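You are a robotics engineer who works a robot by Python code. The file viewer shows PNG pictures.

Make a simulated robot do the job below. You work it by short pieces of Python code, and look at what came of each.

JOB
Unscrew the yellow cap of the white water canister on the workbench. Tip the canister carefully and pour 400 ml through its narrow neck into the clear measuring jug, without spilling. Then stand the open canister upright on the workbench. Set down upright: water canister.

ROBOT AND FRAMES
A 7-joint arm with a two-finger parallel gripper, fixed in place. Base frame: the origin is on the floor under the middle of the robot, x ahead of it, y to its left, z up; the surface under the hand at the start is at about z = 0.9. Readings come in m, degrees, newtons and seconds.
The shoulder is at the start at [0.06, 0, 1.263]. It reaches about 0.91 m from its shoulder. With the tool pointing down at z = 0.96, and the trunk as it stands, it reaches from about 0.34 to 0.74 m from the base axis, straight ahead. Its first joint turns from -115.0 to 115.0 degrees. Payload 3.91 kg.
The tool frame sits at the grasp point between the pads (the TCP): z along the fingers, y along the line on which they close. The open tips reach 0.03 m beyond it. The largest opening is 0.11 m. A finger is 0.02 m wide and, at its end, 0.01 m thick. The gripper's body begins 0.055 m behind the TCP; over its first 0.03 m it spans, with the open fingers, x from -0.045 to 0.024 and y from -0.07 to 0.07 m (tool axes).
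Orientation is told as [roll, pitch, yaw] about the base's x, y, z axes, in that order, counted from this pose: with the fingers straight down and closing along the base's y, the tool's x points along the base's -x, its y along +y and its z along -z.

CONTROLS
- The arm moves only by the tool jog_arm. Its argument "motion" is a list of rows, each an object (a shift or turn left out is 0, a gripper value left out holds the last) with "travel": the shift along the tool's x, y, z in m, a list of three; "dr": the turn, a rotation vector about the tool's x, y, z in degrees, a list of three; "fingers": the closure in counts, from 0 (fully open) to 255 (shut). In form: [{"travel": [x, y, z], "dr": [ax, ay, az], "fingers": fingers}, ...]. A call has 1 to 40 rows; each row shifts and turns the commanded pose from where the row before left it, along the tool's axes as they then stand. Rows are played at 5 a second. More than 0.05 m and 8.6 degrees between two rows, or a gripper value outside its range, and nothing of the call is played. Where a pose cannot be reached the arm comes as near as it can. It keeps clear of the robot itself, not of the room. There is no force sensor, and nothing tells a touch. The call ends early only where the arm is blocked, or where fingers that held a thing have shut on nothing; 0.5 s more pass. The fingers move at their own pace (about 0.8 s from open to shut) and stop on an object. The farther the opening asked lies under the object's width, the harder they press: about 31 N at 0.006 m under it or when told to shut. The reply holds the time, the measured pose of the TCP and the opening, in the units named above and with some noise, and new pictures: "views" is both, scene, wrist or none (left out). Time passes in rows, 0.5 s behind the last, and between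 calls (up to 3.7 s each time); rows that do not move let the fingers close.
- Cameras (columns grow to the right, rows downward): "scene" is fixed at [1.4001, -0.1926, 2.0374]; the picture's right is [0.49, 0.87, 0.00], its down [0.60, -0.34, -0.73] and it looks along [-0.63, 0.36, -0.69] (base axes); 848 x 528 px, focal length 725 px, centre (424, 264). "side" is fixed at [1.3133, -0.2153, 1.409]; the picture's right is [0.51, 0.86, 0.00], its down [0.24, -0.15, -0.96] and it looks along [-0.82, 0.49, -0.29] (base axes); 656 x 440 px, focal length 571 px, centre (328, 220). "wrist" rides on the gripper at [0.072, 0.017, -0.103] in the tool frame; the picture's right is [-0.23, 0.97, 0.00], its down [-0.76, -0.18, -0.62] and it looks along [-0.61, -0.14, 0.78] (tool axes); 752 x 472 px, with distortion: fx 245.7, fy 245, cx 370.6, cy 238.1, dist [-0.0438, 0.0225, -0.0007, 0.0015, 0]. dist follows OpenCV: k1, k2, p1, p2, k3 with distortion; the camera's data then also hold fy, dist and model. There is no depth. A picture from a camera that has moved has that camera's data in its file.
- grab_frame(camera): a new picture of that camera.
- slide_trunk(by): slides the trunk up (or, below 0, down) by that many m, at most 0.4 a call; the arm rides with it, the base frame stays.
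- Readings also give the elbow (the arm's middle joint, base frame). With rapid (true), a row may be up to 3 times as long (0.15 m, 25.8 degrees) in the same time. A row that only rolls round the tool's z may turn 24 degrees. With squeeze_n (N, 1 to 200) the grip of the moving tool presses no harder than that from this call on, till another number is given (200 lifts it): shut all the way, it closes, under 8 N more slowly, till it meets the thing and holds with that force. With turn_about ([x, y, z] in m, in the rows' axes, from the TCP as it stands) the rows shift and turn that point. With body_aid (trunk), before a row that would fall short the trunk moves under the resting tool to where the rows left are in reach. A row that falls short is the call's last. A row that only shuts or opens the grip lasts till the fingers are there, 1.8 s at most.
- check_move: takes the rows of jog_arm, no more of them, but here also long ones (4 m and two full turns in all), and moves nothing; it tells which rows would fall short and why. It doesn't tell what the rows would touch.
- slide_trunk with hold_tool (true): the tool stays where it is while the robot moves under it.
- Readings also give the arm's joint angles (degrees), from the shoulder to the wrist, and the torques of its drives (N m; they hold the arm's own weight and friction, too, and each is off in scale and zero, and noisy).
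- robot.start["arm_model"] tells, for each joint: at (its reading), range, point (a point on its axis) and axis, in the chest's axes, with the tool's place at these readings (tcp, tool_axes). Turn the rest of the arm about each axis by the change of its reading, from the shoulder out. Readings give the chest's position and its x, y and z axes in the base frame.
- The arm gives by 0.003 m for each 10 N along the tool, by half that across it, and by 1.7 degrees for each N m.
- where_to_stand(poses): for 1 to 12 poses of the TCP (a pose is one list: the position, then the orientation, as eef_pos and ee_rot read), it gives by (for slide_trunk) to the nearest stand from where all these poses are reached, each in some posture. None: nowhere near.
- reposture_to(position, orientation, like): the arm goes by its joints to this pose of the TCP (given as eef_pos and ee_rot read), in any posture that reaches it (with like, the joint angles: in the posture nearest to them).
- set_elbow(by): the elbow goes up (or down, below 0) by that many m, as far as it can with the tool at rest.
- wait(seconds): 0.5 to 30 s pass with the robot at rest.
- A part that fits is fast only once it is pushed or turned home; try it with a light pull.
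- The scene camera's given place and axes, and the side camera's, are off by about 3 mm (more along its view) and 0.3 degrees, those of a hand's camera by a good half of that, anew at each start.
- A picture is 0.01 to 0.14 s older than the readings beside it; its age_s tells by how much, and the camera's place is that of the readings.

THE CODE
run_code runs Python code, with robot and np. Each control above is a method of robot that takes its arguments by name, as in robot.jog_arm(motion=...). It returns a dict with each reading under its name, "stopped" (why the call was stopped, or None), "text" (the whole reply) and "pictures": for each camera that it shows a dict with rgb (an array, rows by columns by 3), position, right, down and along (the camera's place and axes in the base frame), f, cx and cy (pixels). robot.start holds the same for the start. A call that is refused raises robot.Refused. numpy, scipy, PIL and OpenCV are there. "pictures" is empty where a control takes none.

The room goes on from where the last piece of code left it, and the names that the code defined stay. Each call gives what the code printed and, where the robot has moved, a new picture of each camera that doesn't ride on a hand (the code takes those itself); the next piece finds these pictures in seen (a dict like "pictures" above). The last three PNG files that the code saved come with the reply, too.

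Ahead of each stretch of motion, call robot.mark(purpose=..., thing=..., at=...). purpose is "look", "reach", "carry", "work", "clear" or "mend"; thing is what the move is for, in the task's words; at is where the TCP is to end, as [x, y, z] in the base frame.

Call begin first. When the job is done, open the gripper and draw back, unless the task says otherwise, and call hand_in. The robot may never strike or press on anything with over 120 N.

Request:
begin()

```text
The code runs in /workdir/runs/start0.
t: 0.0
eef_pos: [0.4779, 0.0707, 1.3104]
ee_rot: [0.0, 0.0, 0.0]
width: 0.1098
joint angles: [-6.9, 14.1, 3.2, 104.3, -0.9, 61.6, 10.4]
joint torques: [0.79, -9.9, 0.72, -9.53, -0.01, -0.03, 0.03]
elbow: [0.1881, 0.0188, 1.6307]
trunk travel left (down, up): [-0.848, 0.142]
chest position: [0.0009, 0.0, 1.2641]
chest axes: [[1.0, 0.0, -0.0002], [0.0, 1.0, 0.0], [0.0002, 0.0, 1.0]]
at 0 s; pictures: scene, side
```

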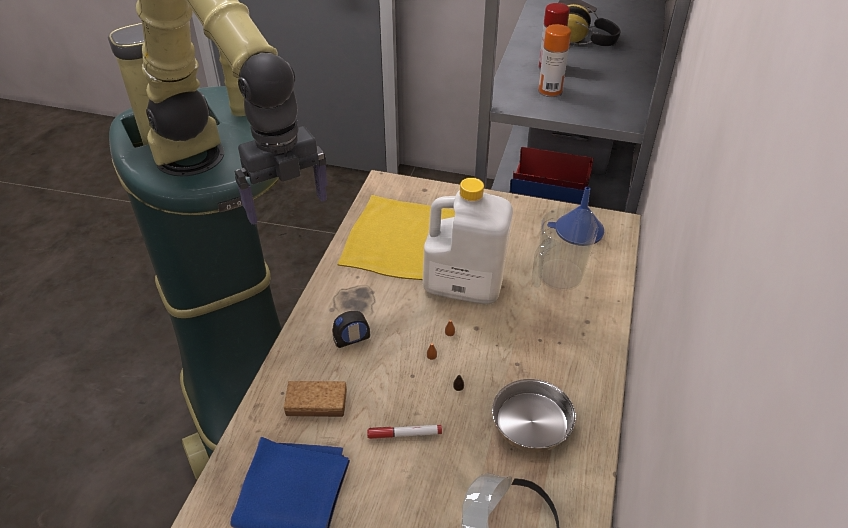

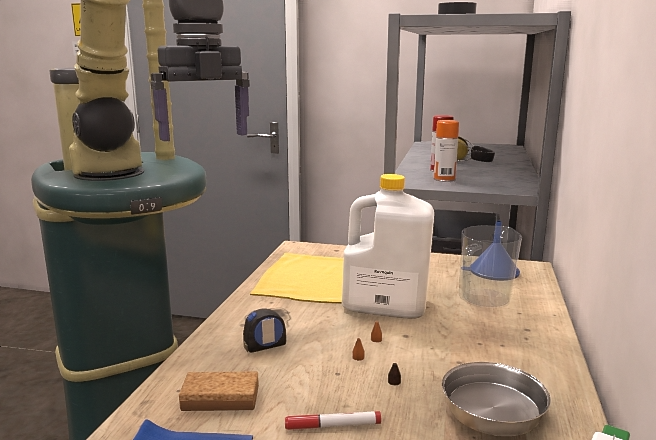

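```python
import json
from PIL import Image
s=robot.start
for k,v in s.items():
    if k!='pictures': print(k, v)
for k,p in s['pictures'].items():
    print(k,{a:b for a,b in p.items() if a!='rgb'})
w=robot.grab_frame(camera='wrist')
print(w['text'])
for k,p in w['pictures'].items():
    print(k,{a:b for a,b in p.items() if a!='rgb'})
def crop(p,box,sc,name):
    im=Image.fromarray(p['rgb']).crop(box)
    im=im.resize((int(im.width*sc),int(im.height*sc)),Image.BICUBIC); im.save(name)
Image.fromarray(w['pictures']['wrist']['rgb']).resize((1504,944),Image.BICUBIC).save('w0.png')
crop(s['pictures']['scene'],(400,160,640,320),5,'a.png')
crop(s['pictures']['side'],(320,160,560,330),5,'b.png')
```

```text
stopped None
text t: 0.0
eef_pos: [0.4779, 0.0707, 1.3104]
ee_rot: [0.0, 0.0, 0.0]
width: 0.1098
joint angles: [-6.9, 14.1, 3.2, 104.3, -0.9, 61.6, 10.4]
joint torques: [0.79, -9.9, 0.72, -9.53, -0.01, -0.03, 0.03]
elbow: [0.1881, 0.0188, 1.6307]
trunk travel left (down, up): [-0.848, 0.142]
chest position: [0.0009, 0.0, 1.2641]
chest axes: [[1.0, 0.0, -0.0002], [0.0, 1.0, 0.0], [0.0002, 0.0, 1.0]]
t 0.0
eef_pos [0.4779, 0.0707, 1.3104]
ee_rot [0.0, 0.0, 0.0]
width 0.1098
joint angles [-6.9, 14.1, 3.2, 104.3, -0.9, 61.6, 10.4]
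joint torques [0.79, -9.9, 0.72, -9.53, -0.01, -0.03, 0.03]
elbow [0.1881, 0.0188, 1.6307]
trunk travel left (down, up) [-0.848, 0.142]
chest position [0.0009, 0.0, 1.2641]
chest axes [[1.0, 0.0, -0.0002], [0.0, 1.0, 0.0], [0.0002, 0.0, 1.0]]
arm_model {'at': [-6.88, 14.11, 3.23, 104.3, -0.9, 61.61, 10.43], 'range': [[-112.0, 112.0], [-18.0, 155.0], [-147.0, 147.0], [2.0, 147.0], [-164.0, 164.0], [-115.0, 115.0], [-172.0, 172.0]], 'point': [[0.0598, -0.0001, -0.0998], [0.0598, -0.0001, 0.0002], [0.088, 0.0033, 0.1133], [0.1896, 0.0177, 0.3679], [0.2935, 0.0362, 0.3535], [0.4768, 0.07, 0.2529], [0.4768, 0.07, 0.1829]], 'axis': [[0.0002, 0.0, -1.0], [-0.1197, 0.9928, 0.0], [0.2419, 0.0292, 0.9699], [-0.1738, 0.9847, 0.0138], [0.8653, 0.1593, -0.4753], [-0.1811, 0.9835, 0.0], [0.0002, 0.0, -1.0]], 'slides': [False, False, False, False, False, False, False], 'tcp': [0.4768, 0.07, 0.0479], 'tool_axes': [[-1.0, 0.0, -0.0002], [0.0, 1.0, 0.0], [0.0002, 0.0, -1.0]]}
scene {'position': array([ 1.4001, -0.1926,  2.0374]), 'right': array([0.4909, 0.8712, 0.    ]), 'down': array([ 0.5986, -0.3373, -0.7266]), 'along': array([-0.633 ,  0.3567, -0.6871]), 'f': 725.3, 'cx': 424.0, 'cy': 264.0, 'age_s': 0.092}
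wrist {'position': array([0.4041, 0.0876, 1.4141]), 'right': array([ 2.253e-01,  9.742e-01, -5.000e-04]), 'down': array([ 0.7622, -0.1759,  0.623 ]), 'along': array([ 0.6069, -0.1408, -0.7822]), 'f': 245.7, 'cx': 370.6, 'cy': 238.1, 'fy': 245.0, 'dist': array([-0.0438,  0.0225, -0.0007,  0.0015,  0.    ]), 'model': 'radial', 'age_s': 0.028}
side {'position': array([ 1.3133, -0.2153,  1.409 ]), 'right': array([0.5149, 0.8573, 0.    ]), 'down': array([ 0.245 , -0.1472, -0.9583]), 'along': array([-0.8215,  0.4934, -0.2858]), 'f': 570.7, 'cx': 328.0, 'cy': 220.0, 'age_s': 0.059}
taken
wrist {'position': array([0.4041, 0.0876, 1.4141]), 'right': array([ 2.253e-01,  9.742e-01, -5.000e-04]), 'down': array([ 0.7622, -0.1759,  0.623 ]), 'along': array([ 0.6069, -0.1408, -0.7822]), 'f': 245.7, 'cx': 370.6, 'cy': 238.1, 'fy': 245.0, 'dist': array([-0.0438,  0.0225, -0.0007,  0.0015,  0.    ]), 'model': 'radial', 'age_s': 0.028}
at 0 s; pictures: w0.png, a.png, b.png
```

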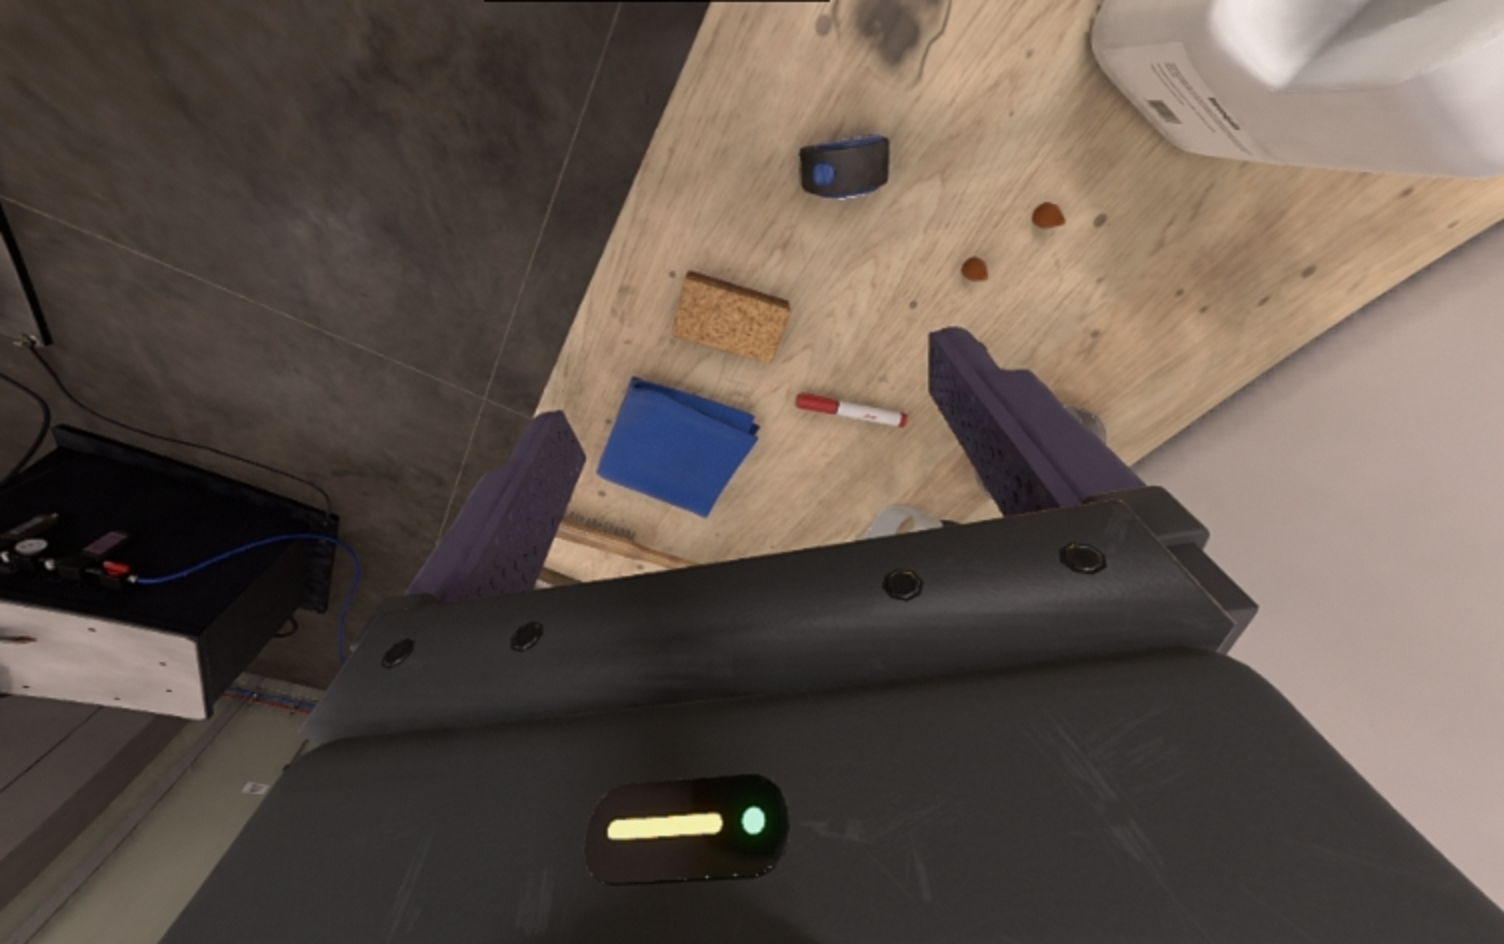

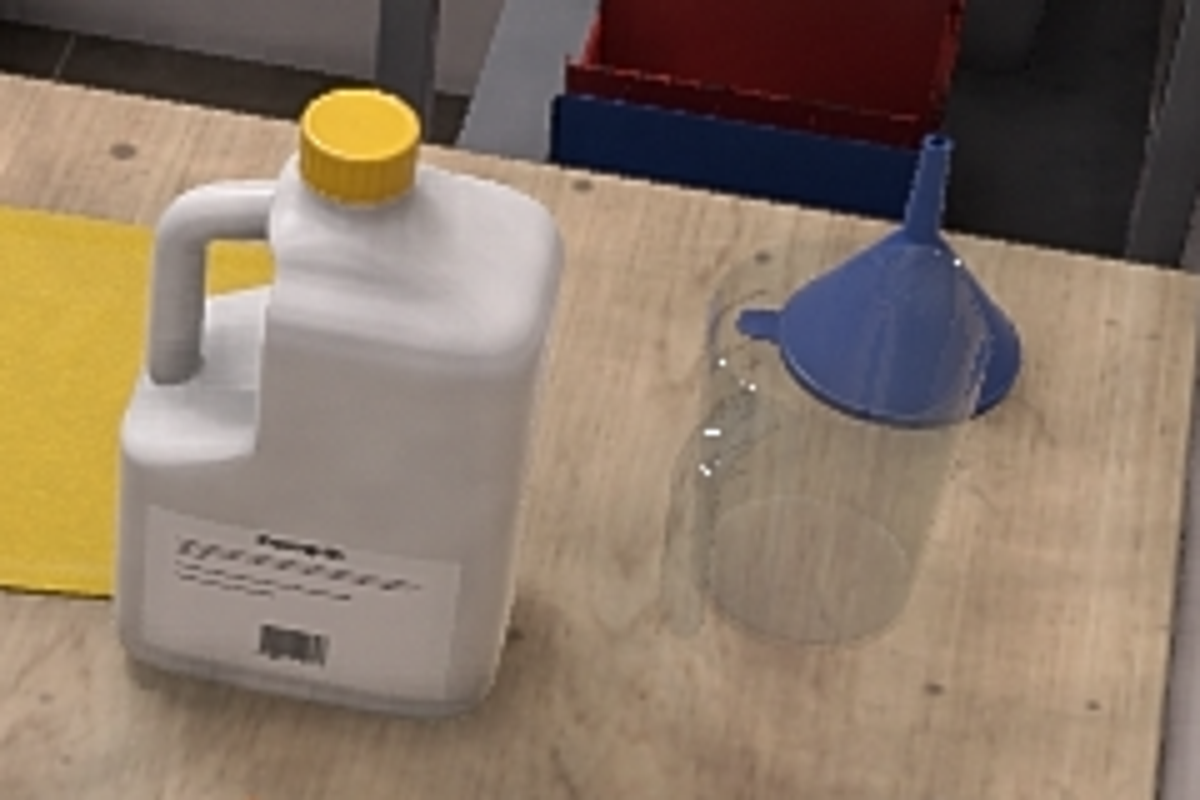

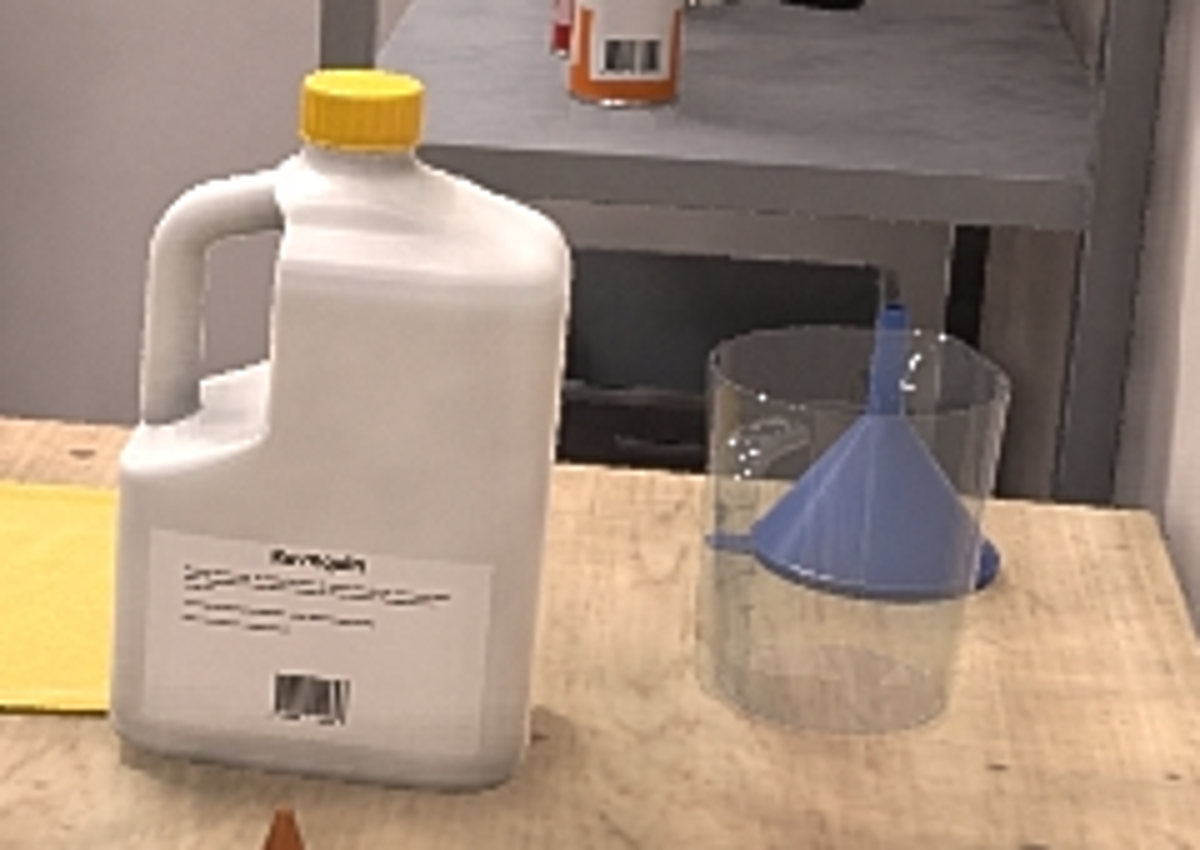

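```python
import cv2
from scipy.spatial.transform import Rotation as Rot
def avg(cam,n=8):
    ps=[robot.grab_frame(camera=cam)['pictures'][cam] for _ in range(n)]
    p=dict(ps[-1]); p['rgbf']=np.mean([q['rgb'].astype(float) for q in ps],0); p['rgb']=p['rgbf'].round().astype(np.uint8); return p
def ray(p,u,v):
    if 'dist' in p:
        K=np.array([[p['f'],0,p['cx']],[0,p['fy'],p['cy']],[0,0,1.]])
        x,y=cv2.undistortPoints(np.array([[[u,v]]],float),K,np.array(p['dist'],float))[0,0]
    else:
        x=(u-p['cx'])/p['f']; y=(v-p['cy'])/p['f']
    d=x*p['right']+y*p['down']+p['along']
    return np.array(p['position']),d/np.linalg.norm(d)
def proj(p,X):
    X=np.atleast_2d(np.array(X,float))-p['position']
    c=np.stack([X@p['right'],X@p['down'],X@p['along']],1)
    if 'dist' in p:
        K=np.array([[p['f'],0,p['cx']],[0,p['fy'],p['cy']],[0,0,1.]])
        return cv2.projectPoints(c,np.zeros(3),np.zeros(3),K,np.array(p['dist'],float))[0][:,0]
    return np.stack([p['cx']+p['f']*c[:,0]/c[:,2],p['cy']+p['f']*c[:,1]/c[:,2]],1)
def tri(*rs):
    A=np.zeros((3,3));b=np.zeros(3)
    for o,d in rs:
        M=np.eye(3)-np.outer(d,d);A+=M;b+=M@o
    X=np.linalg.solve(A,b)
    return X,[round(float(np.linalg.norm(np.cross(X-o,d))),4) for o,d in rs]
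def onz(p,u,v,z):
    o,d=ray(p,u,v); return o+d*(z-o[2])/d[2]
SC=avg('scene');SD=avg('side');W0=avg('wrist',4)
print(robot.grab_frame(camera='side')['text'])
np.set_printoptions(precision=4,suppress=True)
A=lambda x,y:(400+x/5-.5,160+y/5-.5)
B=lambda x,y:(320+x/5-.5,160+y/5-.5)
for n,a,b in [('cap top',(360,126),(363,82)),('funnel tip',(936,143),(893,308)),('barcode',(293,645),(311,698)),('label TL',(147,505),(152,530)),('label TR',(461,563),(493,565)),('label BR',(446,700),(478,755)),('jug bottom',(808,570),(828,690)),('jug rim',(850,335),(860,370)),('funnel tab',(740,322),(708,541))]:
    print(n,tri(ray(SC,*A(*a)),ray(SD,*B(*b))))
print('marker',tri(ray(SC,441,429),ray(SD,381,417)))
print('knot',tri(ray(SC,*A(933,689)),ray(SD,*B(997,767))))
print('knot',tri(ray(SC,*A(1093,706)),ray(SD,*B(1175,777))))
print('knot',tri(ray(SC,*A(122,151)),ray(SD,*B(82,453))))
crop(SC,(520,180,620,300),9,'a.png')
crop(SD,(445,205,535,315),9,'b.png')
```

```text
taken
cap top (array([0.4554, 0.445 , 1.1766]), [0.0011, 0.0011])
funnel tip (array([0.4313, 0.7767, 1.0281]), [0.0019, 0.0019])
barcode (array([0.4935, 0.4001, 0.9442]), [0.001, 0.001])
label TL (array([0.4465, 0.3557, 1.0074]), [0.0007, 0.0007])
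label TR (array([0.5359, 0.4526, 1.0034]), [0.0011, 0.0011])
label BR (array([0.5374, 0.4492, 0.9256]), [0.0017, 0.0017])
jug bottom (array([0.5317, 0.6467, 0.9043]), [0.0029, 0.0029])
jug rim (array([0.5391, 0.6402, 1.0505]), [0.0022, 0.0022])
funnel tab (array([0.3794, 0.7219, 0.906 ]), [0.0023, 0.0023])
marker (array([0.7611, 0.203 , 0.915 ]), [0.0001, 0.0001])
knot (array([0.6186, 0.6496, 0.9041]), [0.0018, 0.0018])
knot (array([0.6604, 0.7039, 0.9035]), [0.0015, 0.0015])
knot (array([0.118 , 0.5281, 0.907 ]), [0.0013, 0.0013])
at 0 s; pictures: a.png, b.png
```

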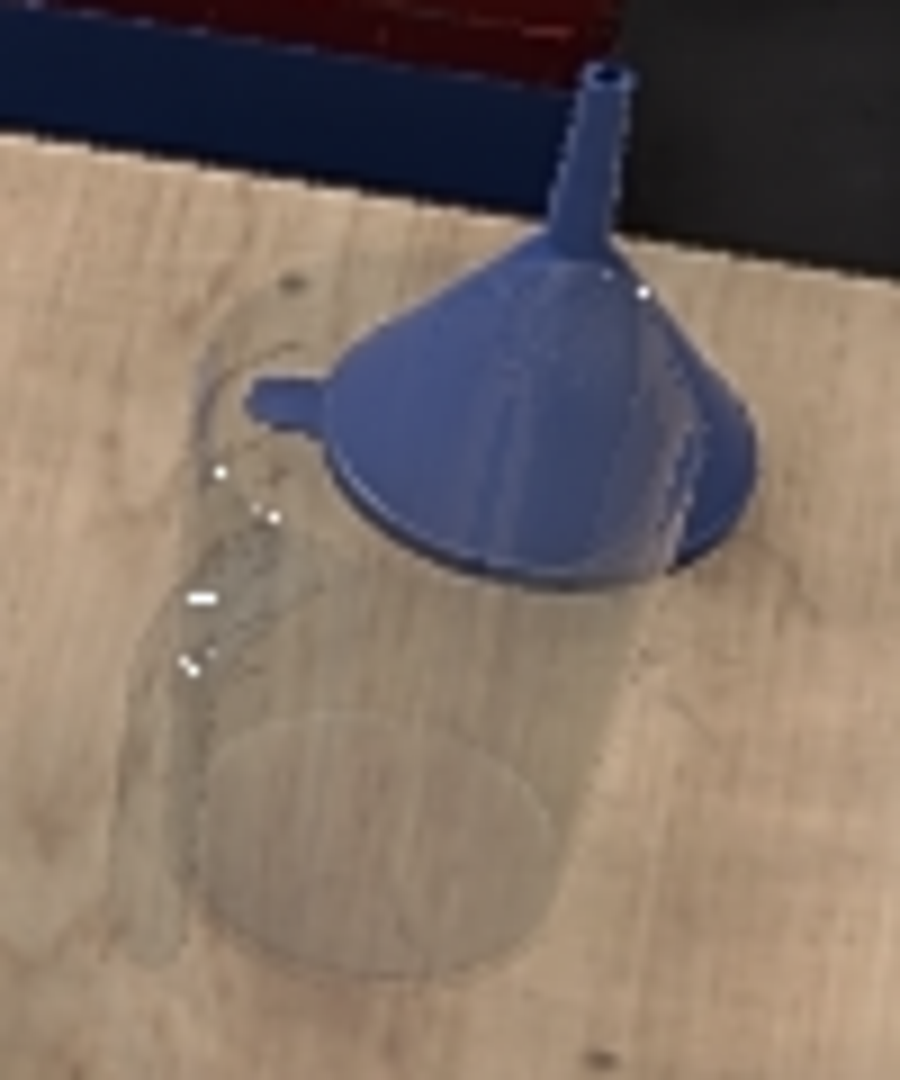

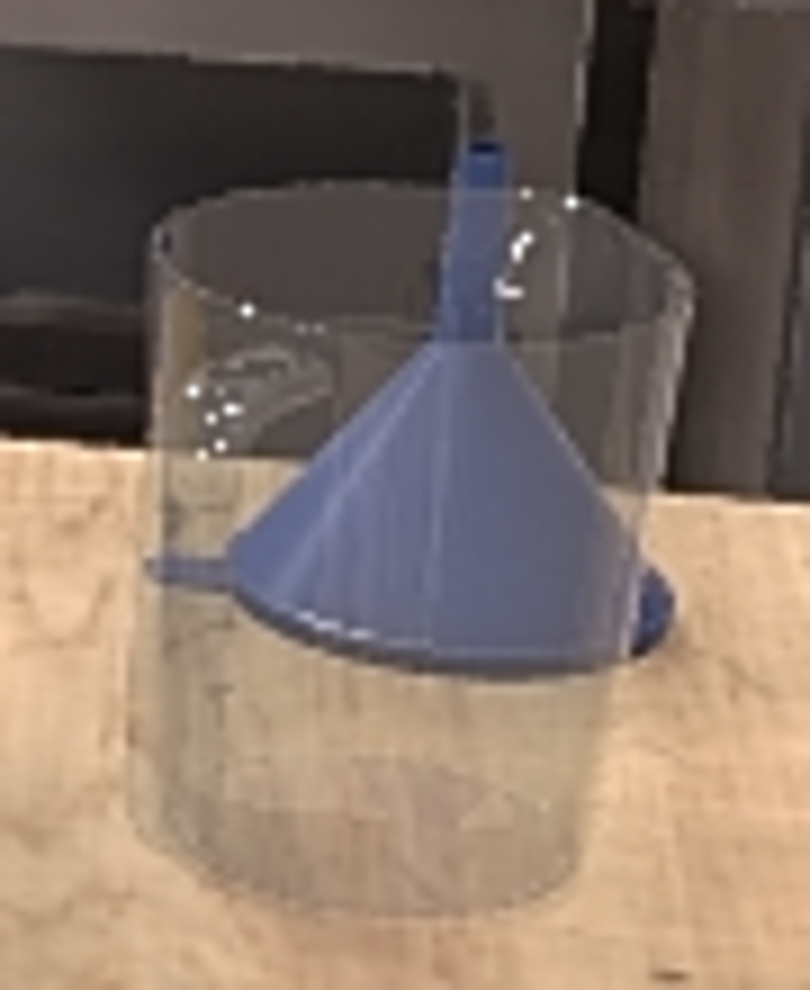

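```python
ZT=0.904
def ortho(p,z,x0,x1,y0,y1,res=0.001):
    xs=np.arange(x0,x1,res);ys=np.arange(y1,y0,-res)
    X,Y=np.meshgrid(xs,ys)
    uv=proj(p,np.stack([X.ravel(),Y.ravel(),np.full(X.size,z)],1)).reshape(*X.shape,2).astype(np.float32)
    im=cv2.remap(p['rgb'],uv[...,0],uv[...,1],cv2.INTER_CUBIC).copy()
    for x in np.arange(np.ceil(x0*10)/10,x1,0.1):
        c=int((x-x0)/res);cv2.line(im,(c,0),(c,im.shape[0]),(0,255,255),1);cv2.putText(im,'%.1f'%x,(c+2,12),0,0.45,(255,255,255),1)
    for y in np.arange(np.ceil(y0*10)/10,y1,0.1):
        r=int((y1-y)/res);cv2.line(im,(0,r),(im.shape[1],r),(0,255,255),1);cv2.putText(im,'%.1f'%y,(2,r-2),0,0.45,(255,255,255),1)
    return im
Image.fromarray(ortho(SC,ZT,-0.05,1.15,-0.2,1.05)).save('o.png')
crop(SC,(410,170,530,310),8,'a.png')
crop(SD,(330,165,450,325),7,'b.png')
for n,uv in [('corner L',(372,171)),('corner R',(639,214)),('edge R near',(614,527)),('edge L near',(172,527))]:
    print(n,onz(SC,*uv,ZT))
```

```text
corner L [-0.0215  0.4514  0.904 ]
corner R [0.4593 0.9429 0.904 ]
edge R near [1.0575 0.359  0.904 ]
edge L near [ 0.7008 -0.274   0.904 ]
at 0 s; pictures: o.png, a.png, b.png
```

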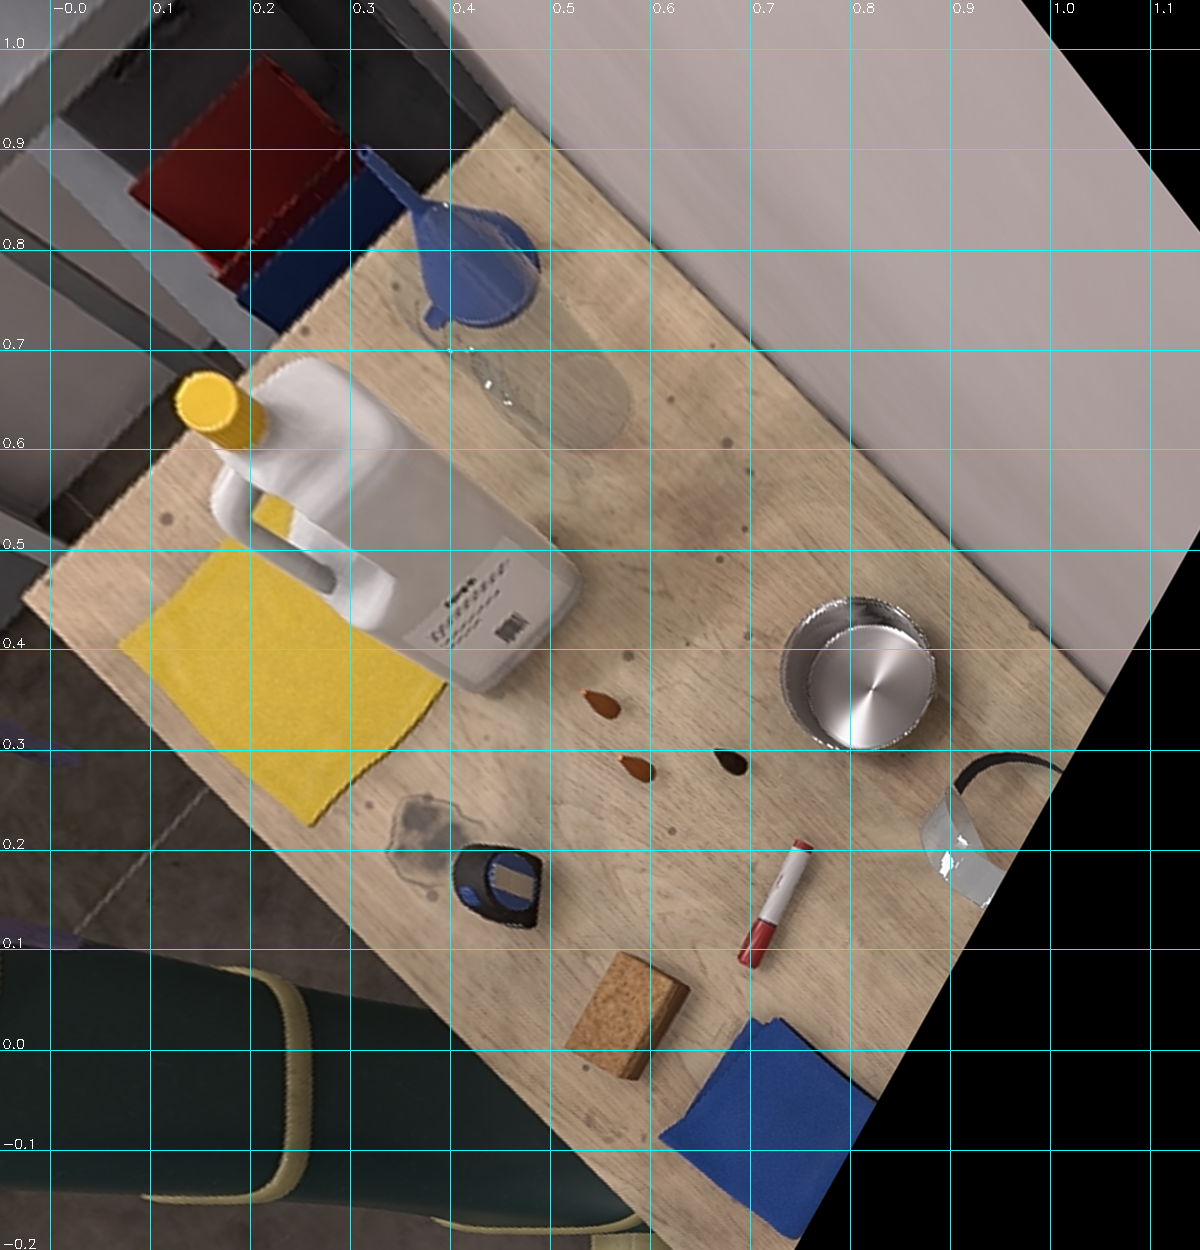

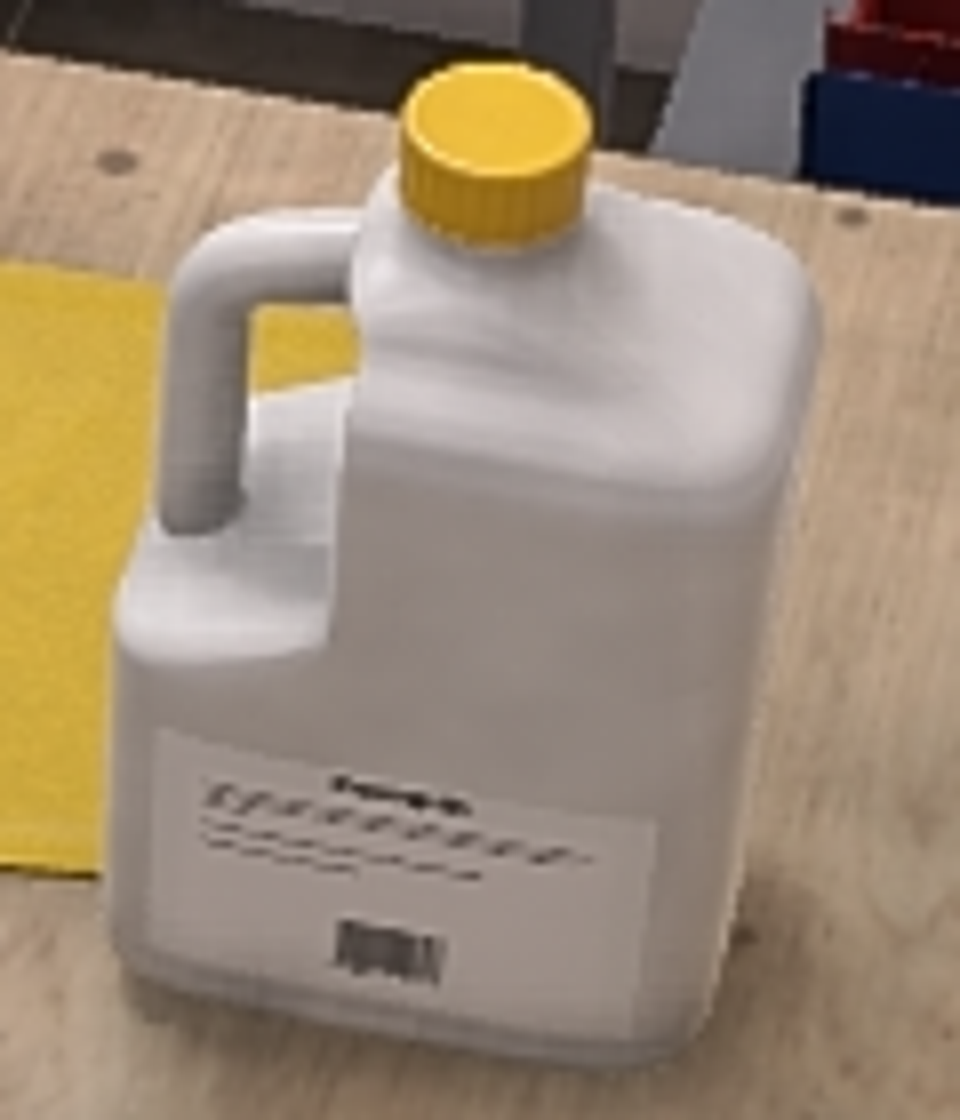

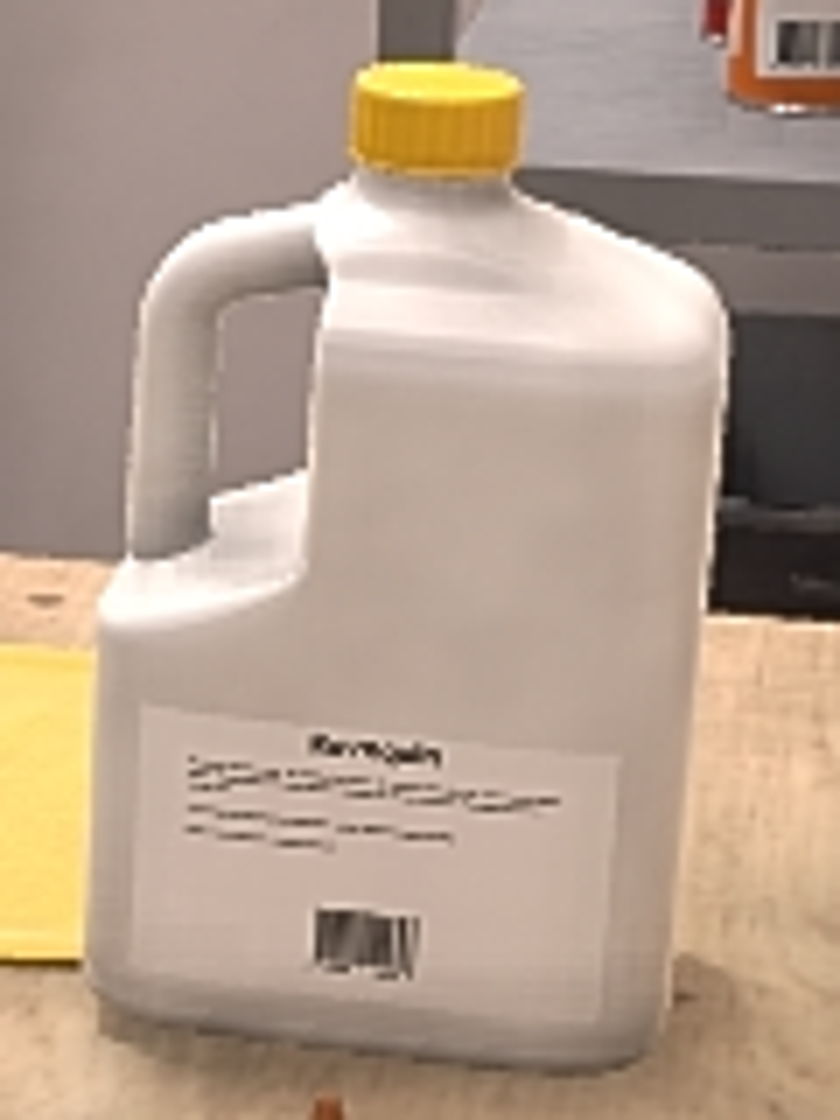

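```python
from scipy.spatial.transform import Slerp
from scipy.optimize import least_squares
R0=np.array([[-1,0,0],[0,1,0],[0,0,-1.]])
def Rof(rpy): return Rot.from_euler('xyz',rpy,degrees=True).as_matrix()@R0
def rpy(R): return Rot.from_matrix(R@R0.T).as_euler('xyz',degrees=True)
def rv(ax,deg): ax=np.array(ax,float); return Rot.from_rotvec(ax/np.linalg.norm(ax)*np.radians(deg)).as_matrix()
AM=s['arm_model']; Q0=np.array(AM['at']); PT=np.array(AM['point']); AX=np.array(AM['axis']); RNG=np.array(AM['range'])
def fk(q,chest=np.array([0.0009,0,1.2641]),full=False):
    R=np.eye(3);t=np.zeros(3);pts=[];axs=[];Rs=[]
    for i in range(7):
        pts.append(R@PT[i]+t+chest);axs.append(R@AX[i])
        Ri=rv(AX[i],q[i]-Q0[i]); t=R@(PT[i]-Ri@PT[i])+t; R=R@Ri; Rs.append(R)
    P=R@np.array(AM['tcp'])+t+chest; Rt=R@np.array(AM['tool_axes']).T
    return (P,Rt,np.array(pts),np.array(axs),Rs) if full else (P,Rt)
CMD={'P':np.array(s['eef_pos']),'R':Rof(s['ee_rot'])}
LOG=[{k:v for k,v in s.items() if k not in('pictures','arm_model')}]
def rows_of(path,P=None,R=None):
    P=CMD['P'] if P is None else P; R=CMD['R'] if R is None else R
    rows=[]
    for it in path:
        p,r=it[0],it[1]
        row={'travel':[float(x) for x in R.T@(p-P)],'dr':[float(x) for x in Rot.from_matrix(R.T@r).as_rotvec(degrees=True)]}
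        if len(it)>2 and it[2] is not None: row['fingers']=int(it[2])
        rows.append(row);P,R=p,r
    return rows
def ease(n,ramp=0.3):
    t=(np.arange(n)+.5)/n; v=np.minimum(1,np.minimum(t,1-t)/ramp); return np.cumsum(v)/v.sum()
def line(P1,R1,n,f=None,P=None,R=None,ramp=0.3):
    P=CMD['P'] if P is None else P; R=CMD['R'] if R is None else R
    w=Rot.from_matrix(R1@R.T).as_rotvec()
    return [(P+(np.array(P1)-P)*e,Rot.from_rotvec(w*e).as_matrix()@R,f) for e in ease(n,ramp)]
def show(r):
    Rm=Rof(r['ee_rot'])
    print('t',r['t'],'stopped',r['stopped'],'pos',r['eef_pos'],'rot',r['ee_rot'],'w',r['width'])
    print('  err',np.array(r['eef_pos'])-CMD['P'],Rot.from_matrix(Rm@CMD['R'].T).as_rotvec(degrees=True).round(2),'q',r['joint angles'],'tau',r['joint torques'],'chest z',r['chest position'][2],'elbow',r['elbow'])
def log(r,tag=None):
    d={k:v for k,v in r.items() if k!='pictures'};d['tag']=tag;LOG.append(d);return r
def go(path,tag=None,**kw):
    r=robot.jog_arm(motion=rows_of(path),**kw)
    CMD['P'],CMD['R']=np.array(path[-1][0]),path[-1][1]
    log(r,tag);show(r)
    if r['stopped']: print(r['text'])
    return r
cnt=lambda w:int(round(255*(1-w/0.11)))
print(w.keys())
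CAP=np.array([0.4554,0.445,1.1766])
p1=line([CAP[0],CAP[1],1.235],Rof([0,0,-115]),21,cnt(0.075))
p2=[(np.array([CAP[0],CAP[1],1.184]),Rof([0,0,-115]))]+[(np.array([CAP[0],CAP[1],1.184]),Rof([0,0,-115+a])) for a in np.arange(30,331,30)]
c=robot.check_move(motion=rows_of(p1+p2));print(c)
print(fk(s['joint angles']))
```

```text
dict_keys(['stopped', 'text', 'taken', 'pictures'])
{'stopped': None, 'text': 'every row is in reach', 'every row is in reach': '', 'pictures': {}}
(array([0.4777, 0.0699, 1.3121]), array([[-1.    , -0.0004,  0.0006],
       [-0.0004,  1.    , -0.0001],
       [-0.0006, -0.0001, -1.    ]]))
at 0 s; pictures: scene, side
```

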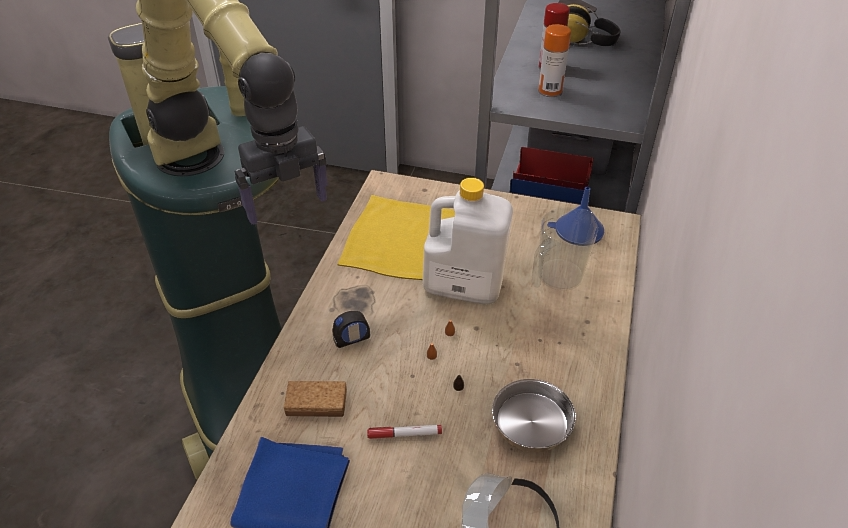

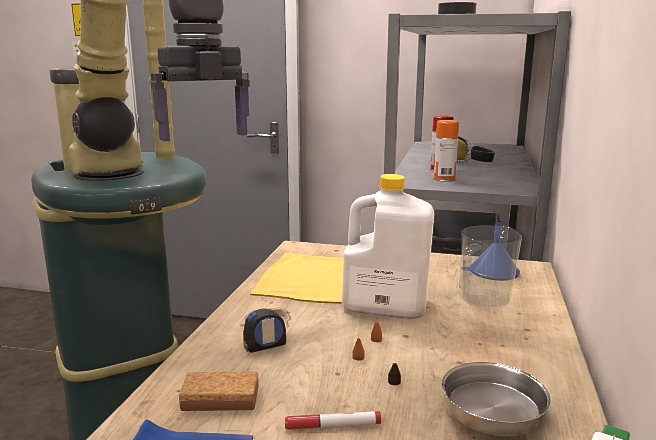

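```python
robot.mark(purpose='reach',thing='yellow cap',at=[0.4554,0.445,1.184])
r=go(p1,'above cap')
W1=avg('wrist',4);SC1=avg('scene',4);SD1=avg('side',4)
Image.fromarray(W1['rgb']).resize((1504,944),Image.BICUBIC).save('w.png')
print(proj(W1,CAP)*2)
crop(SD1,(330,90,460,230),7,'b.png')
```

```text
t 4.5 stopped None pos [0.4558, 0.4444, 1.2339] rot [-0.1, 0.2, -114.8] w 0.0747
  err [ 0.0004 -0.0006 -0.0011] [0.22 0.01 0.2 ] q [-55.4, 43.4, -13.4, 69.4, 10.0, 68.2, 156.8] tau [0.75, -16.72, -0.33, -9.44, -0.01, -0.22, 0.03] chest z 1.2641 elbow [0.2366, 0.2359, 1.5227]
[[742.7804 354.2263]]
at 4 s; pictures: scene, side, w.png, b.png
```

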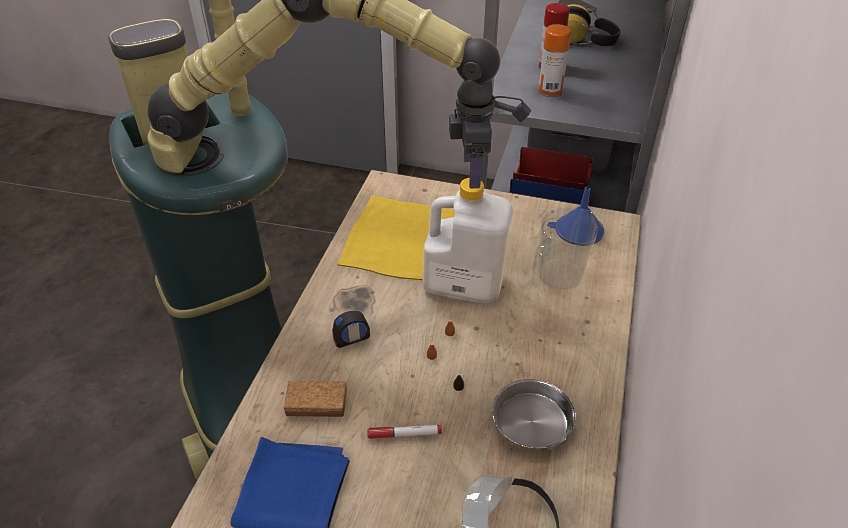

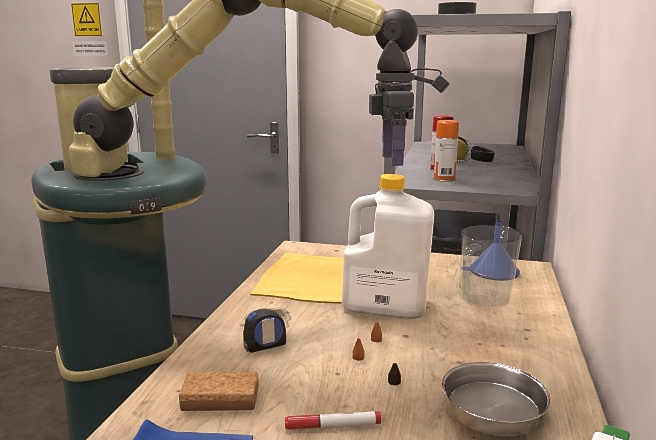

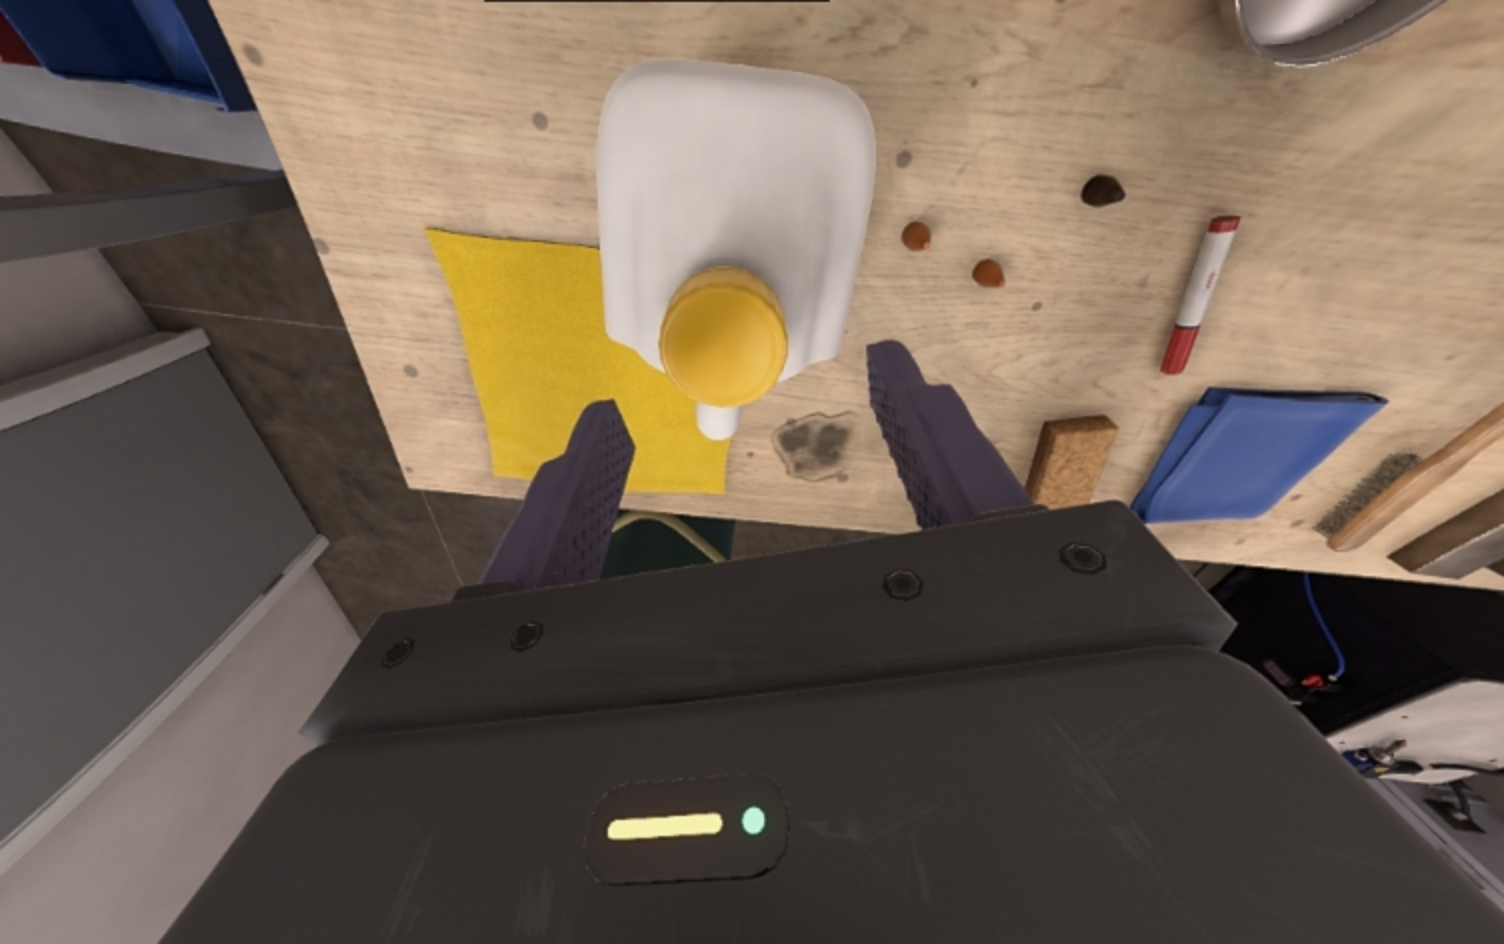

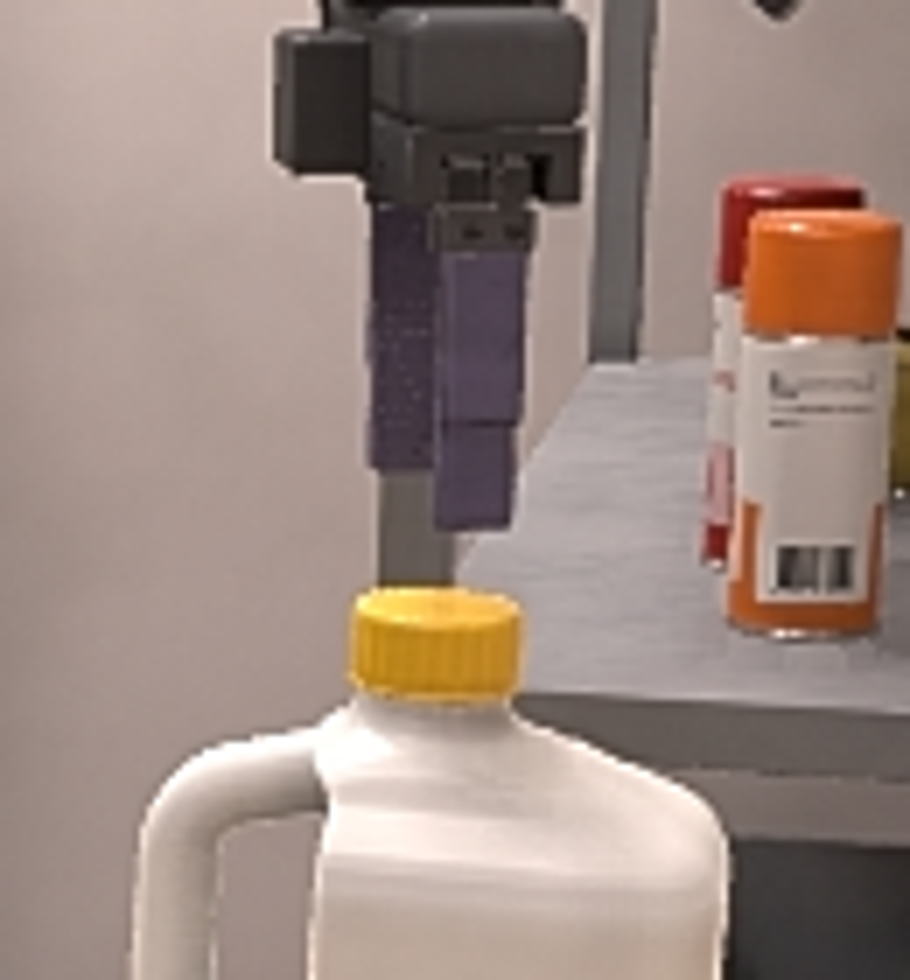

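```python
def draw(p,box,sc,curves=(),pts=(),name=None,gain=None):
    im=Image.fromarray(p['rgb']).crop(box); im=np.array(im.resize((int(im.width*sc),int(im.height*sc)),Image.BICUBIC))
    if gain: im=np.clip((im.astype(float)-gain[0])*gain[1],0,255).astype(np.uint8)
    T=lambda X:((proj(p,X)+.5-np.array(box[:2]))*sc-.5)
    for c in curves: cv2.polylines(im,[np.round(T(c)*16).astype(np.int32)],False,(0,255,0),1,cv2.LINE_AA,4)
    for q in pts:
        for u in T(q): cv2.circle(im,tuple(np.round(u*16).astype(int)),32,(255,0,0),-1,cv2.LINE_AA,4)
    if name: Image.fromarray(im).save(name)
    return im
def circ(c,r,n=60):
    a=np.linspace(0,2*np.pi,n);return np.array(c)+r*np.stack([np.cos(a),np.sin(a),0*a],1)
def tips(P,R,wd):
    out=[]
    for sg in(1,-1):
        out.append(np.array([P+R@np.array([x,sg*(wd/2+y),0.03]) for x,y in[(.01,0),(-.01,0),(-.01,.01),(.01,.01),(.01,0)]]))
    return out
P1=np.array(r['eef_pos']);R1=Rof(r['ee_rot'])
cv=tips(P1,R1,0.0747)+[circ(CAP,0.023)]
draw(W1,(250,110,500,290),5,cv,name='w.png')
a=draw(SD1,(370,135,420,200),12,cv);b=draw(SC1,(450,145,500,210),12,cv)
Image.fromarray(np.hstack([a,b])).save('a.png')
cv=tips(np.array(s['eef_pos']),R0,0.1098)
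a=draw(SD,(145,100,265,150),9,cv);b=draw(SC,(225,170,345,235),9,cv)
Image.fromarray(np.vstack([a,b])).save('b.png')
print({k:v for k,v in W1.items() if 'rgb' not in k})
print(R1.T@(W1['position']-P1), R0.T@(W0['position']-np.array(s['eef_pos'])))
for i in range(3):
    q=robot.grab_frame(camera='wrist')['pictures']['wrist'];print(q['position'],q['along'])
```

```text
{'position': array([0.5006, 0.5031, 1.3386]), 'right': array([ 0.7871, -0.6169, -0.0017]), 'down': array([-0.4823, -0.617 ,  0.6217]), 'along': array([-0.3846, -0.4886, -0.7832]), 'f': 245.7, 'cx': 370.6, 'cy': 238.1, 'fy': 245.0, 'dist': array([-0.0438,  0.0225, -0.0007,  0.0015,  0.    ]), 'model': 'radial', 'age_s': 0.045}
[ 0.0724  0.0159 -0.1045] [ 0.0738  0.0169 -0.1037]
[0.5006 0.5031 1.3386] [-0.3846 -0.4886 -0.7832]
[0.5006 0.5031 1.3386] [-0.3846 -0.4886 -0.7832]
[0.5006 0.5031 1.3386] [-0.3846 -0.4886 -0.7832]
at 4 s; pictures: w.png, a.png, b.png
```

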